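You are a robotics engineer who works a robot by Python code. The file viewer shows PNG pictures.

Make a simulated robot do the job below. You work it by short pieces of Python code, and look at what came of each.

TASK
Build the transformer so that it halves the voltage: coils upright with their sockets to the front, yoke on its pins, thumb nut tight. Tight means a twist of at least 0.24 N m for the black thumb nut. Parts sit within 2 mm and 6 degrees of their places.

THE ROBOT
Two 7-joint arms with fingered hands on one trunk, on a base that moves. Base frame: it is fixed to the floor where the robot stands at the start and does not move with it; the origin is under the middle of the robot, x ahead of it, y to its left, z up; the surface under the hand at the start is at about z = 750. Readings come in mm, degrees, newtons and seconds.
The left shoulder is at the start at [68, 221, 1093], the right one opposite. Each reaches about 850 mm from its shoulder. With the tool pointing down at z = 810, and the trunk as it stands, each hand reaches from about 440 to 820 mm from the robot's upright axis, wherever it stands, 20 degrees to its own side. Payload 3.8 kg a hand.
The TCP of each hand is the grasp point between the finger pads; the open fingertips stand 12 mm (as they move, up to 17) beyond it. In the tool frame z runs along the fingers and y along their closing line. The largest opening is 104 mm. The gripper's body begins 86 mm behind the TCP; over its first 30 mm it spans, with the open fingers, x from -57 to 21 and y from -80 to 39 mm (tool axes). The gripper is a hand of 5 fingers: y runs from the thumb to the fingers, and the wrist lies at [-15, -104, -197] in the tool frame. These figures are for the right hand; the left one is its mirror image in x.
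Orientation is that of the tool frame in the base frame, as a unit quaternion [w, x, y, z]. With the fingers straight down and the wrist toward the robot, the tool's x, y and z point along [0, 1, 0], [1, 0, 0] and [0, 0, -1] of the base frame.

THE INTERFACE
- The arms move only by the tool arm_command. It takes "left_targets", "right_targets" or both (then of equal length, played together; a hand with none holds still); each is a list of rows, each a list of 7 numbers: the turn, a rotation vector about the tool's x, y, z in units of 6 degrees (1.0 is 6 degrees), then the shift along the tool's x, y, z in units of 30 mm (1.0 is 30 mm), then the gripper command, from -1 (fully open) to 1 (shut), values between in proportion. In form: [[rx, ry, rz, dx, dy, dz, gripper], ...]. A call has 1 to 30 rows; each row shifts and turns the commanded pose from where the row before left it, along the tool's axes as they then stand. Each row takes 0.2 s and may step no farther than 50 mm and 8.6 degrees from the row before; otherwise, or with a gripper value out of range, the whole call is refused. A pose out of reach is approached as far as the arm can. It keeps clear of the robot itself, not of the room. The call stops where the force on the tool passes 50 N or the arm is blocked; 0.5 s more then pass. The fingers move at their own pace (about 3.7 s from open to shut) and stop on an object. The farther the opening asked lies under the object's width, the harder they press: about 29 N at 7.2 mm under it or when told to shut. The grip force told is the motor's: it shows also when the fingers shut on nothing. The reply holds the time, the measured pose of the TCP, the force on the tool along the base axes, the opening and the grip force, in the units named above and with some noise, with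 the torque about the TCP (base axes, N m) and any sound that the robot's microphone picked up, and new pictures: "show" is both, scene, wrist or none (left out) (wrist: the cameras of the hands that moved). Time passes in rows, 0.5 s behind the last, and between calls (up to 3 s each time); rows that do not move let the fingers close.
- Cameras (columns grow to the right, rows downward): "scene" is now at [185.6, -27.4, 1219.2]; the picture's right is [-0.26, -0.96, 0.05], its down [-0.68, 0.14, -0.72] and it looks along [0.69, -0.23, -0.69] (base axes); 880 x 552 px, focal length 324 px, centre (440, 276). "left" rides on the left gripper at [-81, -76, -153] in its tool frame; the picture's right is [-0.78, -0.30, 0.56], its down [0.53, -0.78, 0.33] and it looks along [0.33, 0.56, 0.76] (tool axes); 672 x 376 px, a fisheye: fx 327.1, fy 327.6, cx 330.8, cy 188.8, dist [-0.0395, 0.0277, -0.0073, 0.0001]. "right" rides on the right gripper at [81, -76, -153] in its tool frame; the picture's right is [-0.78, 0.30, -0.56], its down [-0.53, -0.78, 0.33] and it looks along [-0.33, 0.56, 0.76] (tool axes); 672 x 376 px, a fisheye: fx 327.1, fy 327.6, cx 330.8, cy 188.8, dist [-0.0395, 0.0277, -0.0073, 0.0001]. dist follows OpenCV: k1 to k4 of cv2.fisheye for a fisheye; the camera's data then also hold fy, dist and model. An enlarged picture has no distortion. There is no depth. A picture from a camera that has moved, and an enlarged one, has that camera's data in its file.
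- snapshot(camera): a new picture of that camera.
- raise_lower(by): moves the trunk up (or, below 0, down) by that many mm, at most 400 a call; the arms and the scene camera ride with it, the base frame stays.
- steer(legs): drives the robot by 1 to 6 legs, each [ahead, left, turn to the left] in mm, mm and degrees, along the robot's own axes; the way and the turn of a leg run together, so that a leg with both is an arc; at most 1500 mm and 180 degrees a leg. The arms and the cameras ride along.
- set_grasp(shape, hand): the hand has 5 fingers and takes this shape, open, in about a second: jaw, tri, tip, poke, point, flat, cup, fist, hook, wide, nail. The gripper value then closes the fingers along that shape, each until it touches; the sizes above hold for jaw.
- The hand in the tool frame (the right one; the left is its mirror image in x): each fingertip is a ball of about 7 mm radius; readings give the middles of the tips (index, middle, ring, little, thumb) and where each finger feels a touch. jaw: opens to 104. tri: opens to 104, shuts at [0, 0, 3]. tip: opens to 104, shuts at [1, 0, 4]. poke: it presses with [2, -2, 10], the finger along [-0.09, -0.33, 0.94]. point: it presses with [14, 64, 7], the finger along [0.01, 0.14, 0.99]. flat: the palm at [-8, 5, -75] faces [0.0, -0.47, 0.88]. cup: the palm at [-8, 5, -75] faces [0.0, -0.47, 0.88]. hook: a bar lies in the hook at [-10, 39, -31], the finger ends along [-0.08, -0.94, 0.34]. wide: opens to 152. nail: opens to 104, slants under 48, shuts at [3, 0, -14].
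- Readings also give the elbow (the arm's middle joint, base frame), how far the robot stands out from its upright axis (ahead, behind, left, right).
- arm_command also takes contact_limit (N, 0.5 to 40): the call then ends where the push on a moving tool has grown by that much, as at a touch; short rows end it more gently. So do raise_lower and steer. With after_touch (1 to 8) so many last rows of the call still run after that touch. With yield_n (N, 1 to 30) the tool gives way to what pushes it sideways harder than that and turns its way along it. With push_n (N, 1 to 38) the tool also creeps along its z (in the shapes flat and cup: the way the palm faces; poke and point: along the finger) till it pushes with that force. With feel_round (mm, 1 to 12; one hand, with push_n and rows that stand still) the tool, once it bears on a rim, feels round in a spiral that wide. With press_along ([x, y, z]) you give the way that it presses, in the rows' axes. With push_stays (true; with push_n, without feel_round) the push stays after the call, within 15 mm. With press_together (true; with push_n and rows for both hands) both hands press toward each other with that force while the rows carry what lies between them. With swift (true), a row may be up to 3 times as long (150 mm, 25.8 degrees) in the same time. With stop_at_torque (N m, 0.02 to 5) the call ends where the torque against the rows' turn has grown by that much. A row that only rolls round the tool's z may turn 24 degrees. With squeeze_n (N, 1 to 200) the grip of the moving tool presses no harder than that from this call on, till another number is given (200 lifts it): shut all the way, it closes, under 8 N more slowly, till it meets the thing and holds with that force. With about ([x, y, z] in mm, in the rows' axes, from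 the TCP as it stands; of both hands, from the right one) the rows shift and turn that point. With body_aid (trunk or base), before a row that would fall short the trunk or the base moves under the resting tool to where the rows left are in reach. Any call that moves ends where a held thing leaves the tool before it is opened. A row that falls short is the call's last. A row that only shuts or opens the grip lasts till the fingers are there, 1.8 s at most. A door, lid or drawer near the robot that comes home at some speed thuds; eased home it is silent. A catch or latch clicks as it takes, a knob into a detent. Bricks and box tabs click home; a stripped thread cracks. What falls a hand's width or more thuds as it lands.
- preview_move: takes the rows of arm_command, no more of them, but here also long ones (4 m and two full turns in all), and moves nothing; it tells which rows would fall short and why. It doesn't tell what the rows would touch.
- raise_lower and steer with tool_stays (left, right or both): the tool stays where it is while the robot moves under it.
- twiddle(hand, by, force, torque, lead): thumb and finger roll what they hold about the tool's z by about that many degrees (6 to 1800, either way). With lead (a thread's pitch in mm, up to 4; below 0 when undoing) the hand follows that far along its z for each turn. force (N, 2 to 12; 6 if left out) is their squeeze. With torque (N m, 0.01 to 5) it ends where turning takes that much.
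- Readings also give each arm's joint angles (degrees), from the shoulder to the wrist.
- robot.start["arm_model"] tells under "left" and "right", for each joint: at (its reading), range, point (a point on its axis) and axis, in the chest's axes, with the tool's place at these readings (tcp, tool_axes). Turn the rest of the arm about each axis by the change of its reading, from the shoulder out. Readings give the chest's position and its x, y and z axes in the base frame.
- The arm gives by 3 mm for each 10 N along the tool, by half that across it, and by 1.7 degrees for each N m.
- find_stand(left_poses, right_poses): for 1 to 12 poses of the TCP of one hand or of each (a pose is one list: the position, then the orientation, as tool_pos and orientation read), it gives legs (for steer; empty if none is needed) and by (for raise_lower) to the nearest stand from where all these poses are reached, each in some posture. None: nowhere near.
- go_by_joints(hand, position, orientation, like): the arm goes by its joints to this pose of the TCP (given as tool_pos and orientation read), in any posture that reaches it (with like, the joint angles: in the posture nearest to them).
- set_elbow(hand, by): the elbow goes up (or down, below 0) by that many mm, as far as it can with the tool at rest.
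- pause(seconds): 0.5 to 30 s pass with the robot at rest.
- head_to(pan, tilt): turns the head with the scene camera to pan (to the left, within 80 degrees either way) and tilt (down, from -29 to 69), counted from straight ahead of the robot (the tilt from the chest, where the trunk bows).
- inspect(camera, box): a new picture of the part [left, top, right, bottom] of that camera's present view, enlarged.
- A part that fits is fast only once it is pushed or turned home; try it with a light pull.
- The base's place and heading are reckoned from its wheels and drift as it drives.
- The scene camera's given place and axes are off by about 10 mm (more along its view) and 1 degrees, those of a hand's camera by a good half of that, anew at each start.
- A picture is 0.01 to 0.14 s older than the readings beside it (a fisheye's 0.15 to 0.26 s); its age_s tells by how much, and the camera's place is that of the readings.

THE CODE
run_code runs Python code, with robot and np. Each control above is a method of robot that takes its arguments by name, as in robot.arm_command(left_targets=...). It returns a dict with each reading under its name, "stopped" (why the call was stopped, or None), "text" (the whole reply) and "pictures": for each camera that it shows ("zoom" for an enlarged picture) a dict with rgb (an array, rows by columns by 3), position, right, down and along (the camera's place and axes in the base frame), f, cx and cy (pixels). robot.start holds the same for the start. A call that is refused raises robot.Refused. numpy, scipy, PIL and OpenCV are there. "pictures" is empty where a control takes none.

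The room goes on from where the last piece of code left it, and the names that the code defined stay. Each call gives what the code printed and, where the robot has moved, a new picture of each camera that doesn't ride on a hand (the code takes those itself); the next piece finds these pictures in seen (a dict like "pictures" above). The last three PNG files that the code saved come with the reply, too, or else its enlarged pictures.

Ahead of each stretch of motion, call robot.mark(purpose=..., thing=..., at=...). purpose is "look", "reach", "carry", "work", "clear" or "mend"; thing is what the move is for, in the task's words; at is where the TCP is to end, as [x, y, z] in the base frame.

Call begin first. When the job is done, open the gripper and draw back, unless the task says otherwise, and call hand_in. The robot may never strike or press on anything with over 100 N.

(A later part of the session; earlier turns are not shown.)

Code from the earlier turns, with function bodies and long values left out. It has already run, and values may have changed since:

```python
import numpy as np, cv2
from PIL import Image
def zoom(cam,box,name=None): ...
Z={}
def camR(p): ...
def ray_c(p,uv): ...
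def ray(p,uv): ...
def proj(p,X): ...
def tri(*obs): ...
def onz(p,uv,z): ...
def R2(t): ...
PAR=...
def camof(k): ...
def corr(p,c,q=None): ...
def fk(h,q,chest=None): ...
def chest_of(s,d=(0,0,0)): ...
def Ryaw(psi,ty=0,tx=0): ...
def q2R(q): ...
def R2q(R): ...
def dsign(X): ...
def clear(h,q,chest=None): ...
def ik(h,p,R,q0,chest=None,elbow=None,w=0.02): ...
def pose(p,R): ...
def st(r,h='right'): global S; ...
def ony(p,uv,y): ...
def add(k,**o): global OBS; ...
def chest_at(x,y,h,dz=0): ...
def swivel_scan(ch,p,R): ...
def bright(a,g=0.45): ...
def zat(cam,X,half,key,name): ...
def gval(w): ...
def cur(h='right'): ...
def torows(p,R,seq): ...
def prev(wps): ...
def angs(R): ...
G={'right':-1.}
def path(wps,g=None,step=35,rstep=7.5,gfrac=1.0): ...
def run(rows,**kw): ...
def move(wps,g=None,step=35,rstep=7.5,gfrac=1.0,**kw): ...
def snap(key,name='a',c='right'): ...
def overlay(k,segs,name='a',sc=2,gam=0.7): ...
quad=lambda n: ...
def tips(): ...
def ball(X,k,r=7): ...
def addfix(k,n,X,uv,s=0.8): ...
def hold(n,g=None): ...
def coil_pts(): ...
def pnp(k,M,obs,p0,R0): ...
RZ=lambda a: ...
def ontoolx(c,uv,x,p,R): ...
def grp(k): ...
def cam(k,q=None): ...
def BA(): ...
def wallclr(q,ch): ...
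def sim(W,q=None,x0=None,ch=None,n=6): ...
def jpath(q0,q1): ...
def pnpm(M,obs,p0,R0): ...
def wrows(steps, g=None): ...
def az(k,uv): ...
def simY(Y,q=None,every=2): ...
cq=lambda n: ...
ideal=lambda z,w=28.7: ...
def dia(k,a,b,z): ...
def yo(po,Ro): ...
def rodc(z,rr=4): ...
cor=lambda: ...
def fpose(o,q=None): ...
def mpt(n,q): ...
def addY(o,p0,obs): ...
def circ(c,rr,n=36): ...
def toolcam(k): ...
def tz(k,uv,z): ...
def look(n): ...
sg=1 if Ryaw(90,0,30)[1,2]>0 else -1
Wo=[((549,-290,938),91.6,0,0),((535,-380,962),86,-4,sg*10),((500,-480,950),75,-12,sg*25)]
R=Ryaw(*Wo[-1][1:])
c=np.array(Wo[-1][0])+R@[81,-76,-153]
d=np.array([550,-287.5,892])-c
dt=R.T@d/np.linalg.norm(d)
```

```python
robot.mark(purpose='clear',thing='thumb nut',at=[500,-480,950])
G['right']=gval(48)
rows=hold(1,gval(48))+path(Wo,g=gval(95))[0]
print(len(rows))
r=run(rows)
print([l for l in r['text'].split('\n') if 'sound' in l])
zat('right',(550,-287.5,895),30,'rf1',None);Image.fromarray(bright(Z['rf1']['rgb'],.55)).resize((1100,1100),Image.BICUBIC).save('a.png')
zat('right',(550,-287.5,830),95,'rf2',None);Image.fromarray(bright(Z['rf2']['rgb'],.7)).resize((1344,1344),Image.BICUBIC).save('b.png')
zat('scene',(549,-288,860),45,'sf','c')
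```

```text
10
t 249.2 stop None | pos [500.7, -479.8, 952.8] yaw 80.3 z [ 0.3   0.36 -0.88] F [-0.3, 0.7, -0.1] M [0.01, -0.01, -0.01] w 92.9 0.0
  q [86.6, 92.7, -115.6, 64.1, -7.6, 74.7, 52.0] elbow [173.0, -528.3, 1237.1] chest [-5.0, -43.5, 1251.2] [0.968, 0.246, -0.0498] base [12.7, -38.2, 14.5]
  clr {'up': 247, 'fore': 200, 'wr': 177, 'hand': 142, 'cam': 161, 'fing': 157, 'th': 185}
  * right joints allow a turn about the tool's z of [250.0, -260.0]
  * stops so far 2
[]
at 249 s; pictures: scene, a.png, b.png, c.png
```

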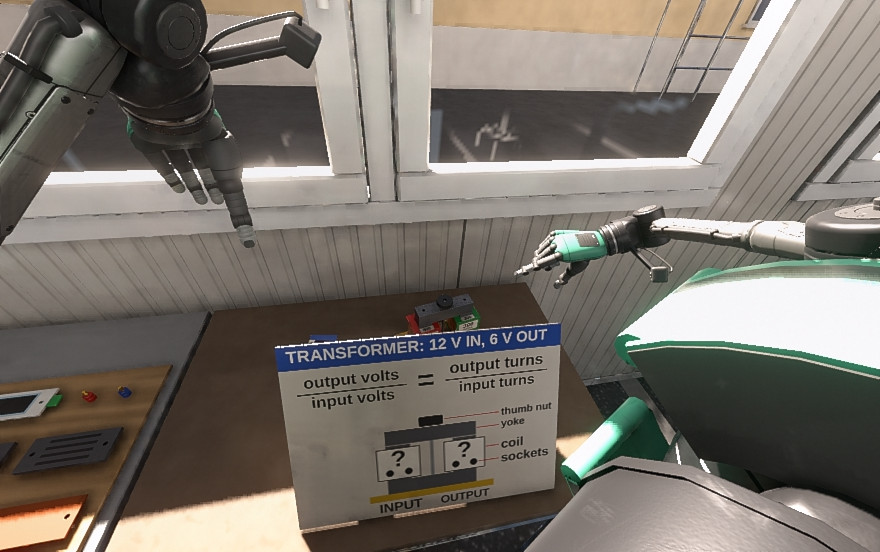

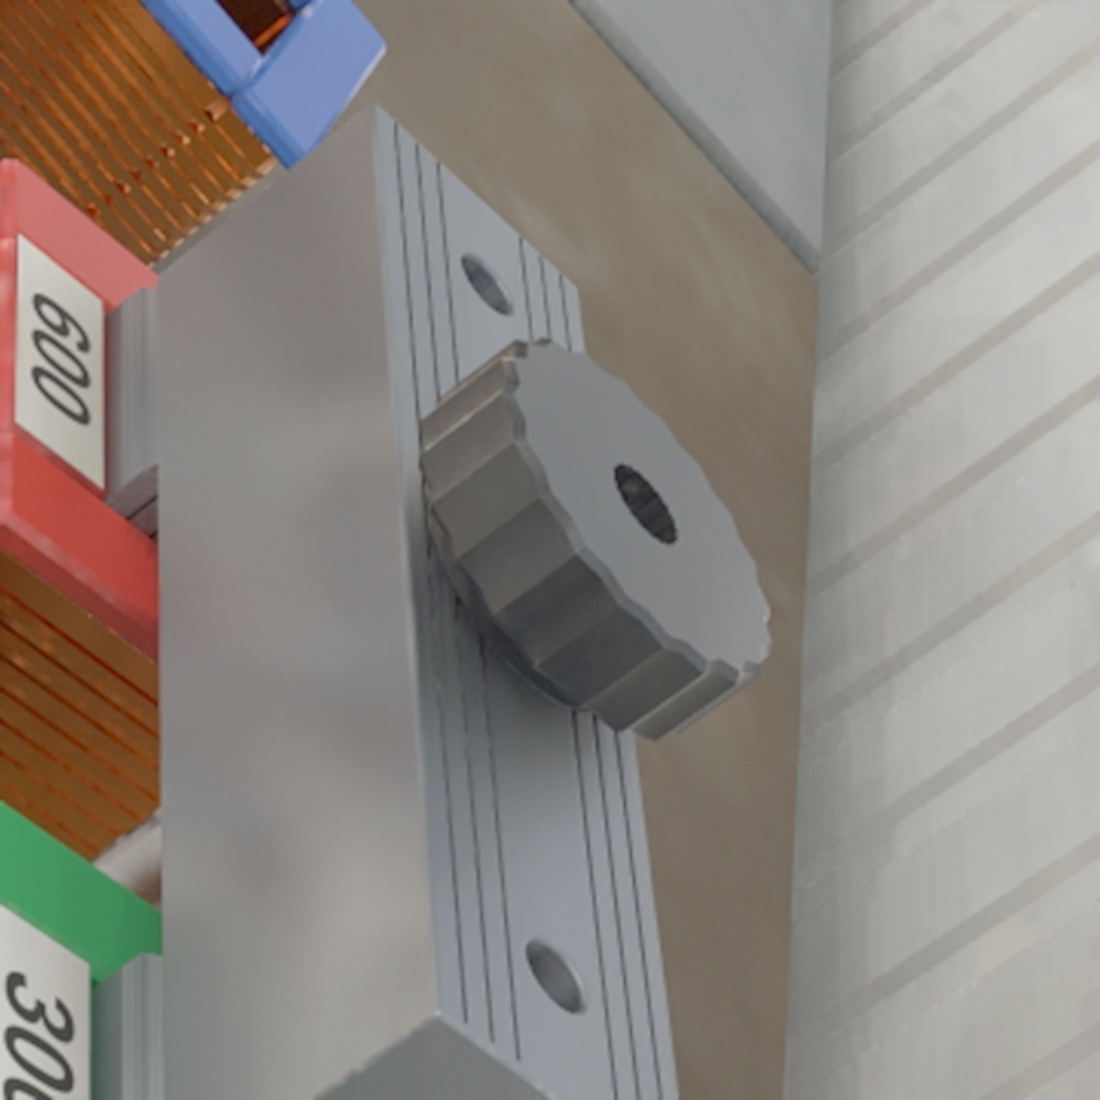

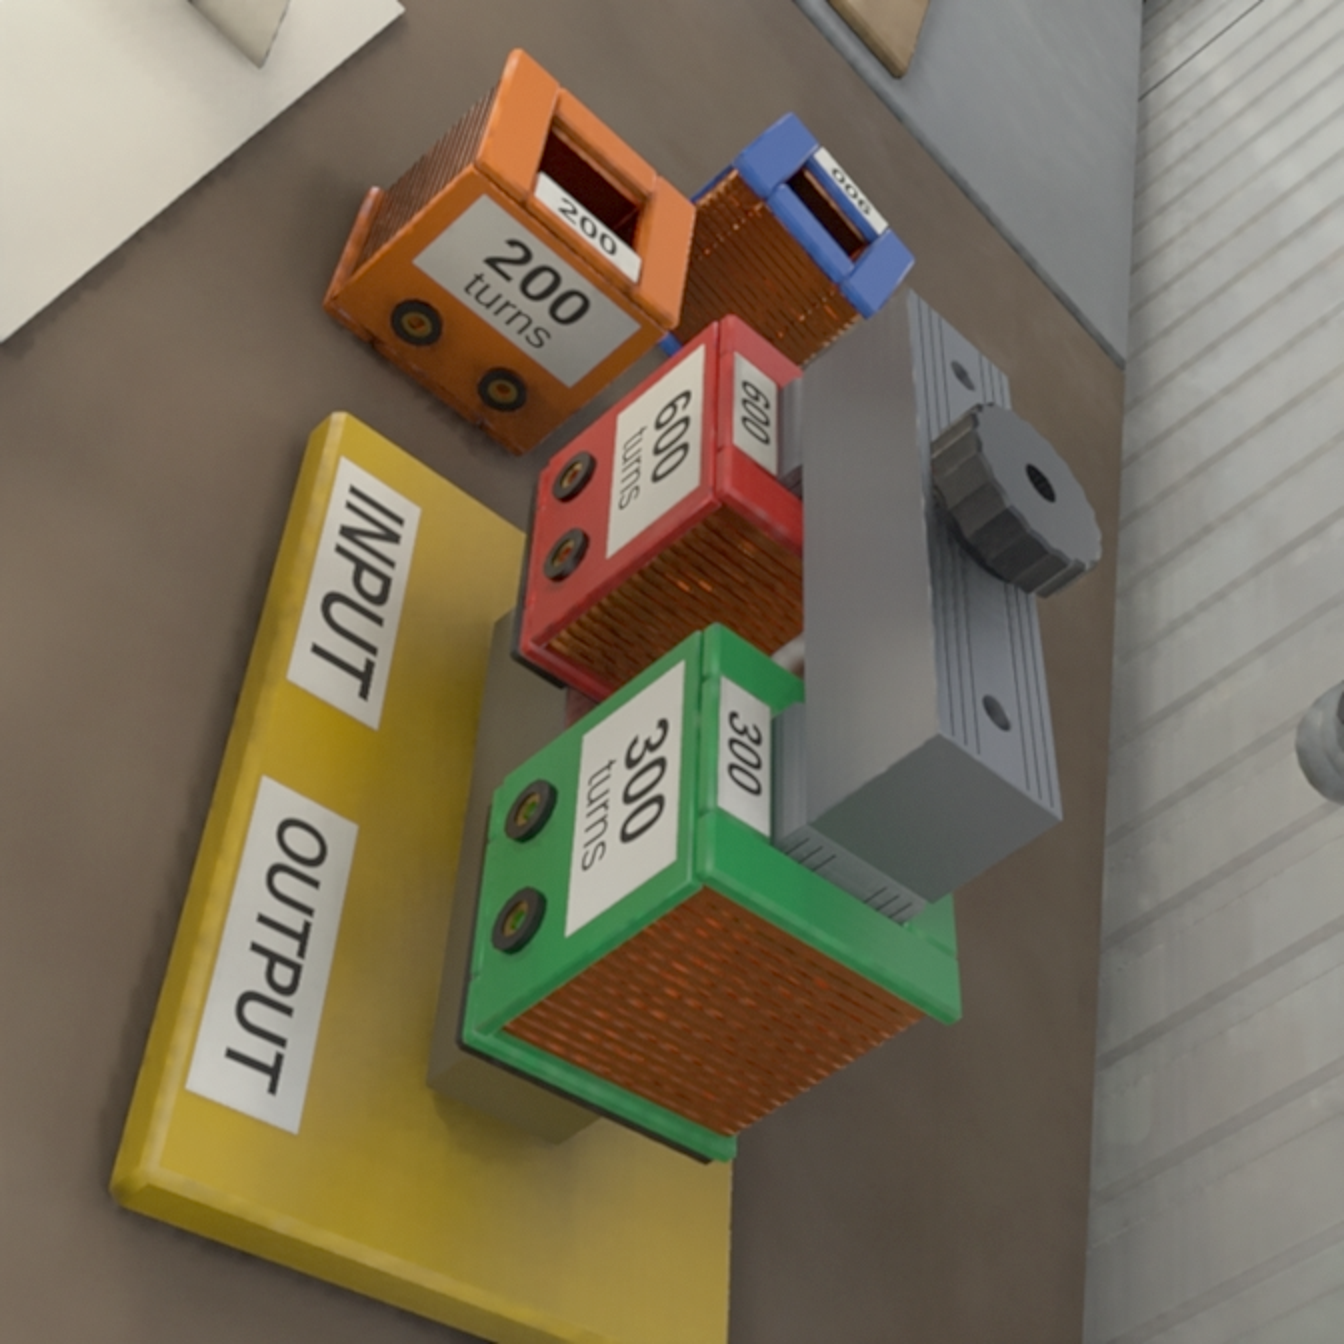

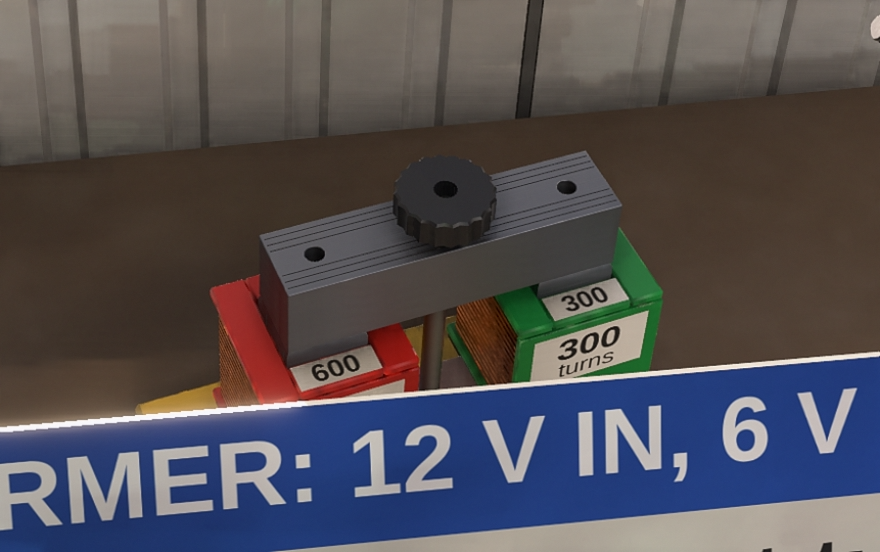

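```python
def up(key,name,sz=1100,g=.5,ang=58):
    Image.fromarray(bright(Z[key]['rgb'],g)).resize((sz,sz),Image.BICUBIC).rotate(ang,Image.BICUBIC).save(name+'.png')
zat('right',(545,-295,892),18,'rf3',None);up('rf3','a',g=.4)
zat('right',(535,-340,825),48,'rf4',None);up('rf4','b',g=.6)
zat('right',(530,-250,825),42,'rf5',None);up('rf5','c',g=.6)
print(PAR)
```

```text
4(-3.137842667922801), 'scene2': np.float64(-10.729045057641502), 'scene3': np.float64(1.5398720133545716), 'scene4': np.float64(0.675145214152706), 'scene5': np.float64(-0.9744971058260973), 'ox': np.float64(-0.49444953944907993), 'oy': np.float64(0.4339762022887877), 'oth': np.float64(-0.24278667238414178), 't5i_x': np.float64(648.4459429611004), 't5i_y': np.float64(-509.39105596816046), 't5i_z': np.float64(854.740774838893), 't5m_x': np.float64(644.9432959016201), 't5m_y': np.float64(-527.6163941078229), 't5m_z': np.float64(854.0544068696166), 't5t_x': np.float64(549.9379021450471), 't5t_y': np.float64(-498.9325695005824), 't5t_z': np.float64(854.3717193208373), 'p0_0': np.float64(0.3720104093126825), 'p0_1': np.float64(0.32809772749479216), 'p0_2': np.float64(0.5001019869855179), 'p0_3': np.float64(-0.04767132177894969), 'p0_4': np.float64(-0.007830177765807465), 'p0_5': np.float64(0.029139325999554214), 'p1_0': np.float64(-0.06767393136891127), 'p1_1': np.float64(-0.10808789234402923), 'p1_2': np.float64(0.8065636571142667), 'p1_3': np.float64(-0.07525919160155138), 'p1_4': np.float64(0.019277060123420668), 'p1_5': np.float64(-0.008039116733686204), 'p2_0': np.float64(-0.10556716147166997), 'p2_1': np.float64(-0.25593880767389554), 'p2_2': np.float64(-0.8274670916242866), 'p2_3': np.float64(-0.05866985187941362), 'p2_4': np.float64(0.06549024132239457), 'p2_5': np.float64(-0.02139720198379346), 'p3_0':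 np.float64(0.07976026761366632), 'p3_1': np.float64(0.254396145267914), 'p3_2': np.float64(-0.012597284120499042), 'p3_3': np.float64(0.007053772337336898), 'p3_4': np.float64(-0.11709986787441073), 'p3_5': np.float64(-0.03561619034422181), 'p4_0': np.float64(-0.33099821804130714), 'p4_1': np.float64(-0.1820766665589013), 'p4_2': np.float64(-0.27939248090119845), 'p4_3': np.float64(0.026742343482997904), 'p4_4': np.float64(-0.0027131646905991795), 'p4_5': np.float64(0.05920422931373062), 'p5_0': np.float64(-0.27423694489245876), 'p5_1': np.float64(-0.3727821101359276), 'p5_2': np.float64(0.21209474347174057), 'p5_3': np.float64(-0.024106956966962825), 'p5_4': np.float64(-0.004827915728270763), 'p5_5': np.float64(0.060544050001341054), 'p6_0': np.float64(0.16365588176937007), 'p6_1': np.float64(0.7906956293585076), 'p6_2': np.float64(1.1550910591106947), 'p6_3': np.float64(0.02435143098241086), 'p6_4': np.float64(0.016710251516509386), 'p6_5': np.float64(0.00730970882950257), 'p7_0': np.float64(-0.34299794937414557), 'p7_1': np.float64(0.10223182524198487), 'p7_2': np.float64(-0.6744682304654593), 'p7_3': np.float64(-0.006417347766039842), 'p7_4': np.float64(-0.011883206911759377), 'p7_5': np.float64(-0.019326445238420753), 'p8_0': np.float64(0.5114757504767836), 'p8_1': np.float64(0.16669931885106248), 'p8_2': np.float64(0.2357319430220587), 'p8_3': np.float64(0.15926524693013752), 'p8_4': np.float64(0.05861845959407573), 'p8_5': np.float64(0.15535270493776346), 'p9_0': np.float64(0.11136282313045363), 'p9_1': np.float64(0.014533078664926924), 'p9_2': np.float64(-0.2978216983452196), 'p9_3': np.float64(0.01611317551141078), 'p9_4': np.float64(-0.01726243801961817), 'p9_5': np.float64(-0.1283838387332061), 'p10_0': np.float64(0.005797731283612501), 'p10_1': np.float64(0.15225579715378446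), 'p10_2': np.float64(-0.01569685431746641), 'p10_3': np.float64(0.024350032280052288), 'p10_4': np.float64(0.020413571625391348), 'p10_5': np.float64(0.020977035380545864), 'p11_0': np.float64(-0.09163207725962834), 'p11_1': np.float64(0.09975238403890921), 'p11_2': np.float64(0.3559672353696835), 'p11_3': np.float64(0.013853226940819124), 'p11_4': np.float64(0.0012060779775064608), 'p11_5': np.float64(-0.029144158568134855), 'p12_0': np.float64(0.7993652209532286), 'p12_1': np.float64(0.18143403954376425), 'p12_2': np.float64(-1.8432225696880797), 'p12_3': np.float64(-0.004936738823635177), 'p12_4': np.float64(-0.0487018320679119), 'p12_5': np.float64(-0.0914078520657624), 'p13_0': np.float64(0.00874726384203169), 'p13_1': np.float64(-0.04875496266732272), 'p13_2': np.float64(0.13290020091215876), 'p13_3': np.float64(0.005299333525177853), 'p13_4': np.float64(0.0192072655971476), 'p13_5': np.float64(0.008898608585112924), 'p14_0': np.float64(-0.6204429623878973), 'p14_1': np.float64(-0.1798635596309723), 'p14_2': np.float64(-0.03760621174442194), 'p14_3': np.float64(-0.018544421662755373), 'p14_4': np.float64(-0.021183176158348246), 'p14_5': np.float64(0.038426587166066346), 'p15_0': np.float64(0.4972539388640881), 'p15_1': np.float64(1.1141267523902587), 'p15_2': np.float64(1.5220562674528244), 'p15_3': np.float64(0.02235838187941826), 'p15_4': np.float64(0.12524588944516346), 'p15_5': np.float64(0.0507770549301832), 'p16_0': np.float64(0.4291447343391085), 'p16_1': np.float64(0.06558312770233504), 'p16_2': np.float64(-0.29586053605014057), 'p16_3': np.float64(-0.07478370998352822), 'p16_4': np.float64(-0.027135259203238414), 'p16_5': np.float64(0.08794656750974426), 'p17_0': np.float64(-0.6271020518085446), 'p17_1': np.float64(0.20074803997735255), 'p17_2': np.float64(-0.2190521130487573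), 'p17_3': np.float64(0.018751673863217317), 'p17_4': np.float64(0.003869218241408669), 'p17_5': np.float64(-0.053512662748639195), 'p18_0': np.float64(0.3390276298655591), 'p18_1': np.float64(0.029466480993679812), 'p18_2': np.float64(-0.44679508625348313), 'p18_3': np.float64(0.01610164343913551), 'p18_4': np.float64(-0.04175548349809257), 'p18_5': np.float64(0.003876216583123511), 'yh': np.float64(30.48797789523807), 'Y33x': np.float64(550.000911650988), 'Y33y': np.float64(-286.4580212522834), 'Y33z': np.float64(933.1397009919197), 'Y33a': np.float64(91.97897809064065), 'Y33b': np.float64(0.05546762896975364), 'Y33c': np.float64(1.1088497742583436), 'Y35x': np.float64(549.4694495836085), 'Y35y': np.float64(-286.27420059876175), 'Y35z': np.float64(920.9694361798092), 'Y35a': np.float64(90.86920020484983), 'Y35b': np.float64(0.2645152184200731), 'Y35c': np.float64(1.4214065434502783), 'p19_0': np.float64(-0.0470736630735637), 'p19_1': np.float64(-0.24753452655436228), 'p19_2': np.float64(0.39519557121347354), 'p19_3': np.float64(0.005494642884900948), 'p19_4': np.float64(-0.043479828286708676), 'p19_5': np.float64(-0.07046016190144982), 'p20_0': np.float64(0.014061524882741374), 'p20_1': np.float64(-0.0823191932687399), 'p20_2': np.float64(-0.5508100068515218), 'p20_3': np.float64(0.001609158631475965), 'p20_4': np.float64(-0.016199612342952502), 'p20_5': np.float64(-0.02033391083538783), 'Y38x': np.float64(549.9192131888739), 'Y38y': np.float64(-287.54299327428686), 'Y38z': np.float64(889.9138475914199), 'Y38a': np.float64(91.15911542351905), 'Y38b': np.float64(-0.12958457170274942), 'Y38c': np.float64(0.8306869203345997), 'p21_0': np.float64(-0.7615311505864922), 'p21_1': np.float64(-0.3060208649528247), 'p21_2': np.float64(0.01994768702423164), 'p21_3': np.float64(0.03014322112994298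), 'p21_4': np.float64(-0.0670399672490683), 'p21_5': np.float64(0.01589775792891498), 'p22_0': np.float64(0.054533365817892906), 'p22_1': np.float64(-0.5267129333637457), 'p22_2': np.float64(0.34984525028981156), 'p22_3': np.float64(0.020423157336388508), 'p22_4': np.float64(-0.052681219830779245), 'p22_5': np.float64(-0.024714635725390725), 'p23_0': np.float64(-0.006787427687838189), 'p23_1': np.float64(0.0790891344410451), 'p23_2': np.float64(0.4005671711746398), 'p23_3': np.float64(0.022545606384168214), 'p23_4': np.float64(-0.014992203309676919), 'p23_5': np.float64(-0.06529595322647082), 'p24_0': np.float64(-0.06590234315396597), 'p24_1': np.float64(-1.21639622382039), 'p24_2': np.float64(-1.4011152336501302), 'p24_3': np.float64(-0.20942677351235428), 'p24_4': np.float64(0.27571193780581155), 'p24_5': np.float64(-0.03606424844411861), 'p25_0': np.float64(0.020539980317373734), 'p25_1': np.float64(-0.06354312831012796), 'p25_2': np.float64(0.6850115736752687), 'p25_3': np.float64(0.025116980230514917), 'p25_4': np.float64(0.008588853110134052), 'p25_5': np.float64(0.054021758670548405)}
at 249 s; pictures: a.png, b.png, c.png
```

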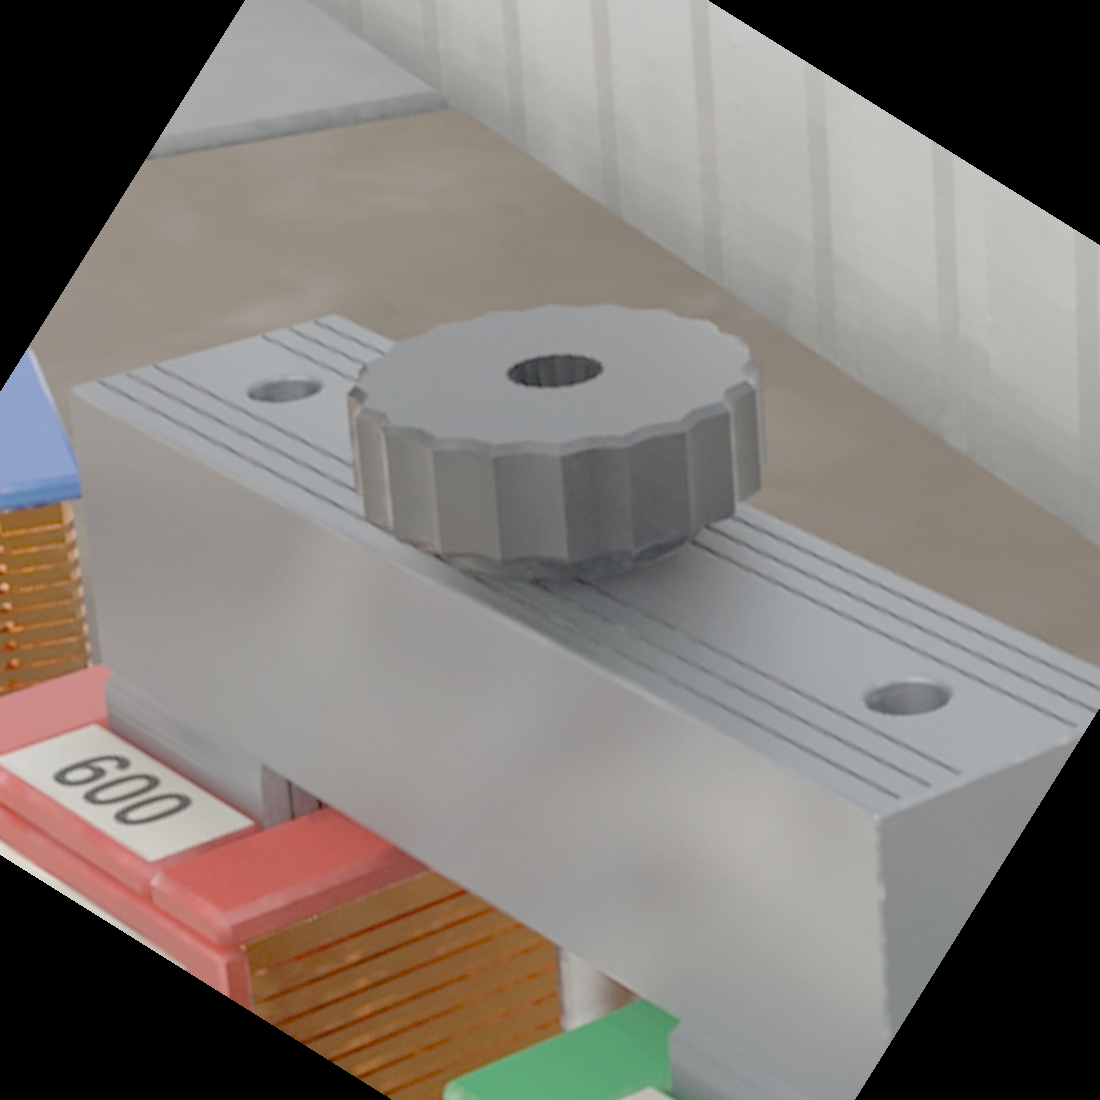

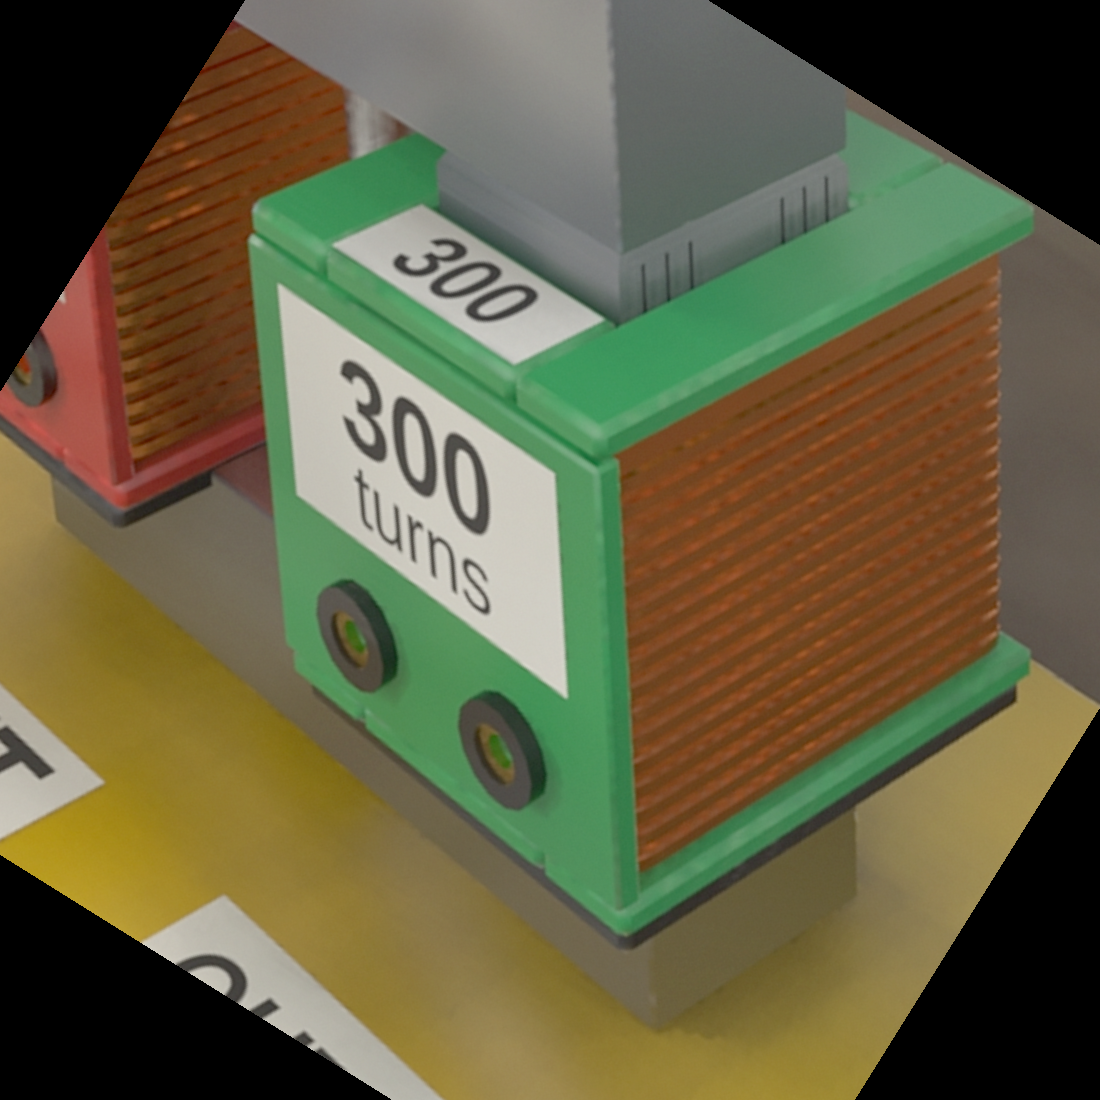

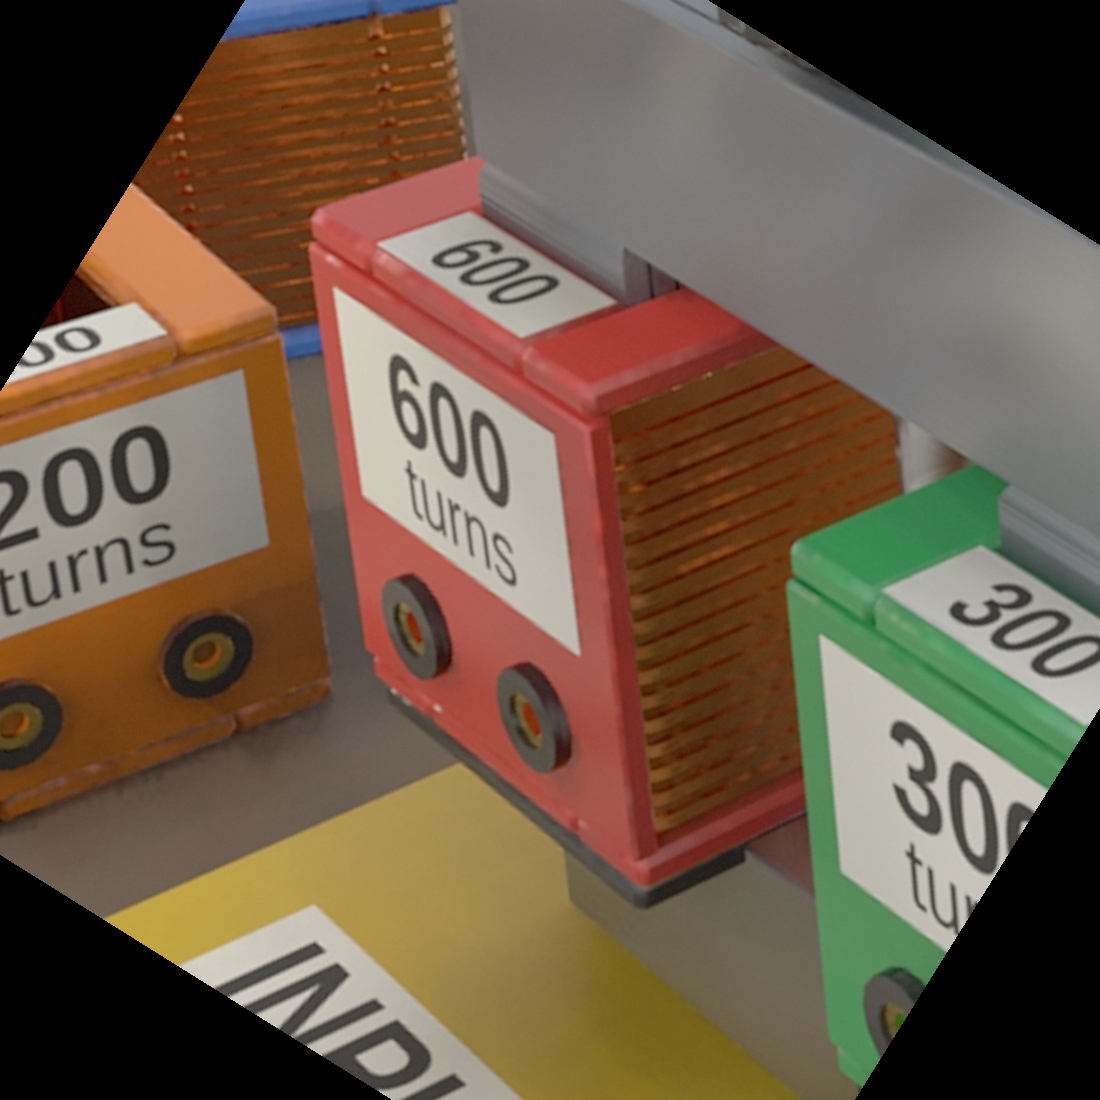

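Request:
hand_in()

```text
Handed in.
```

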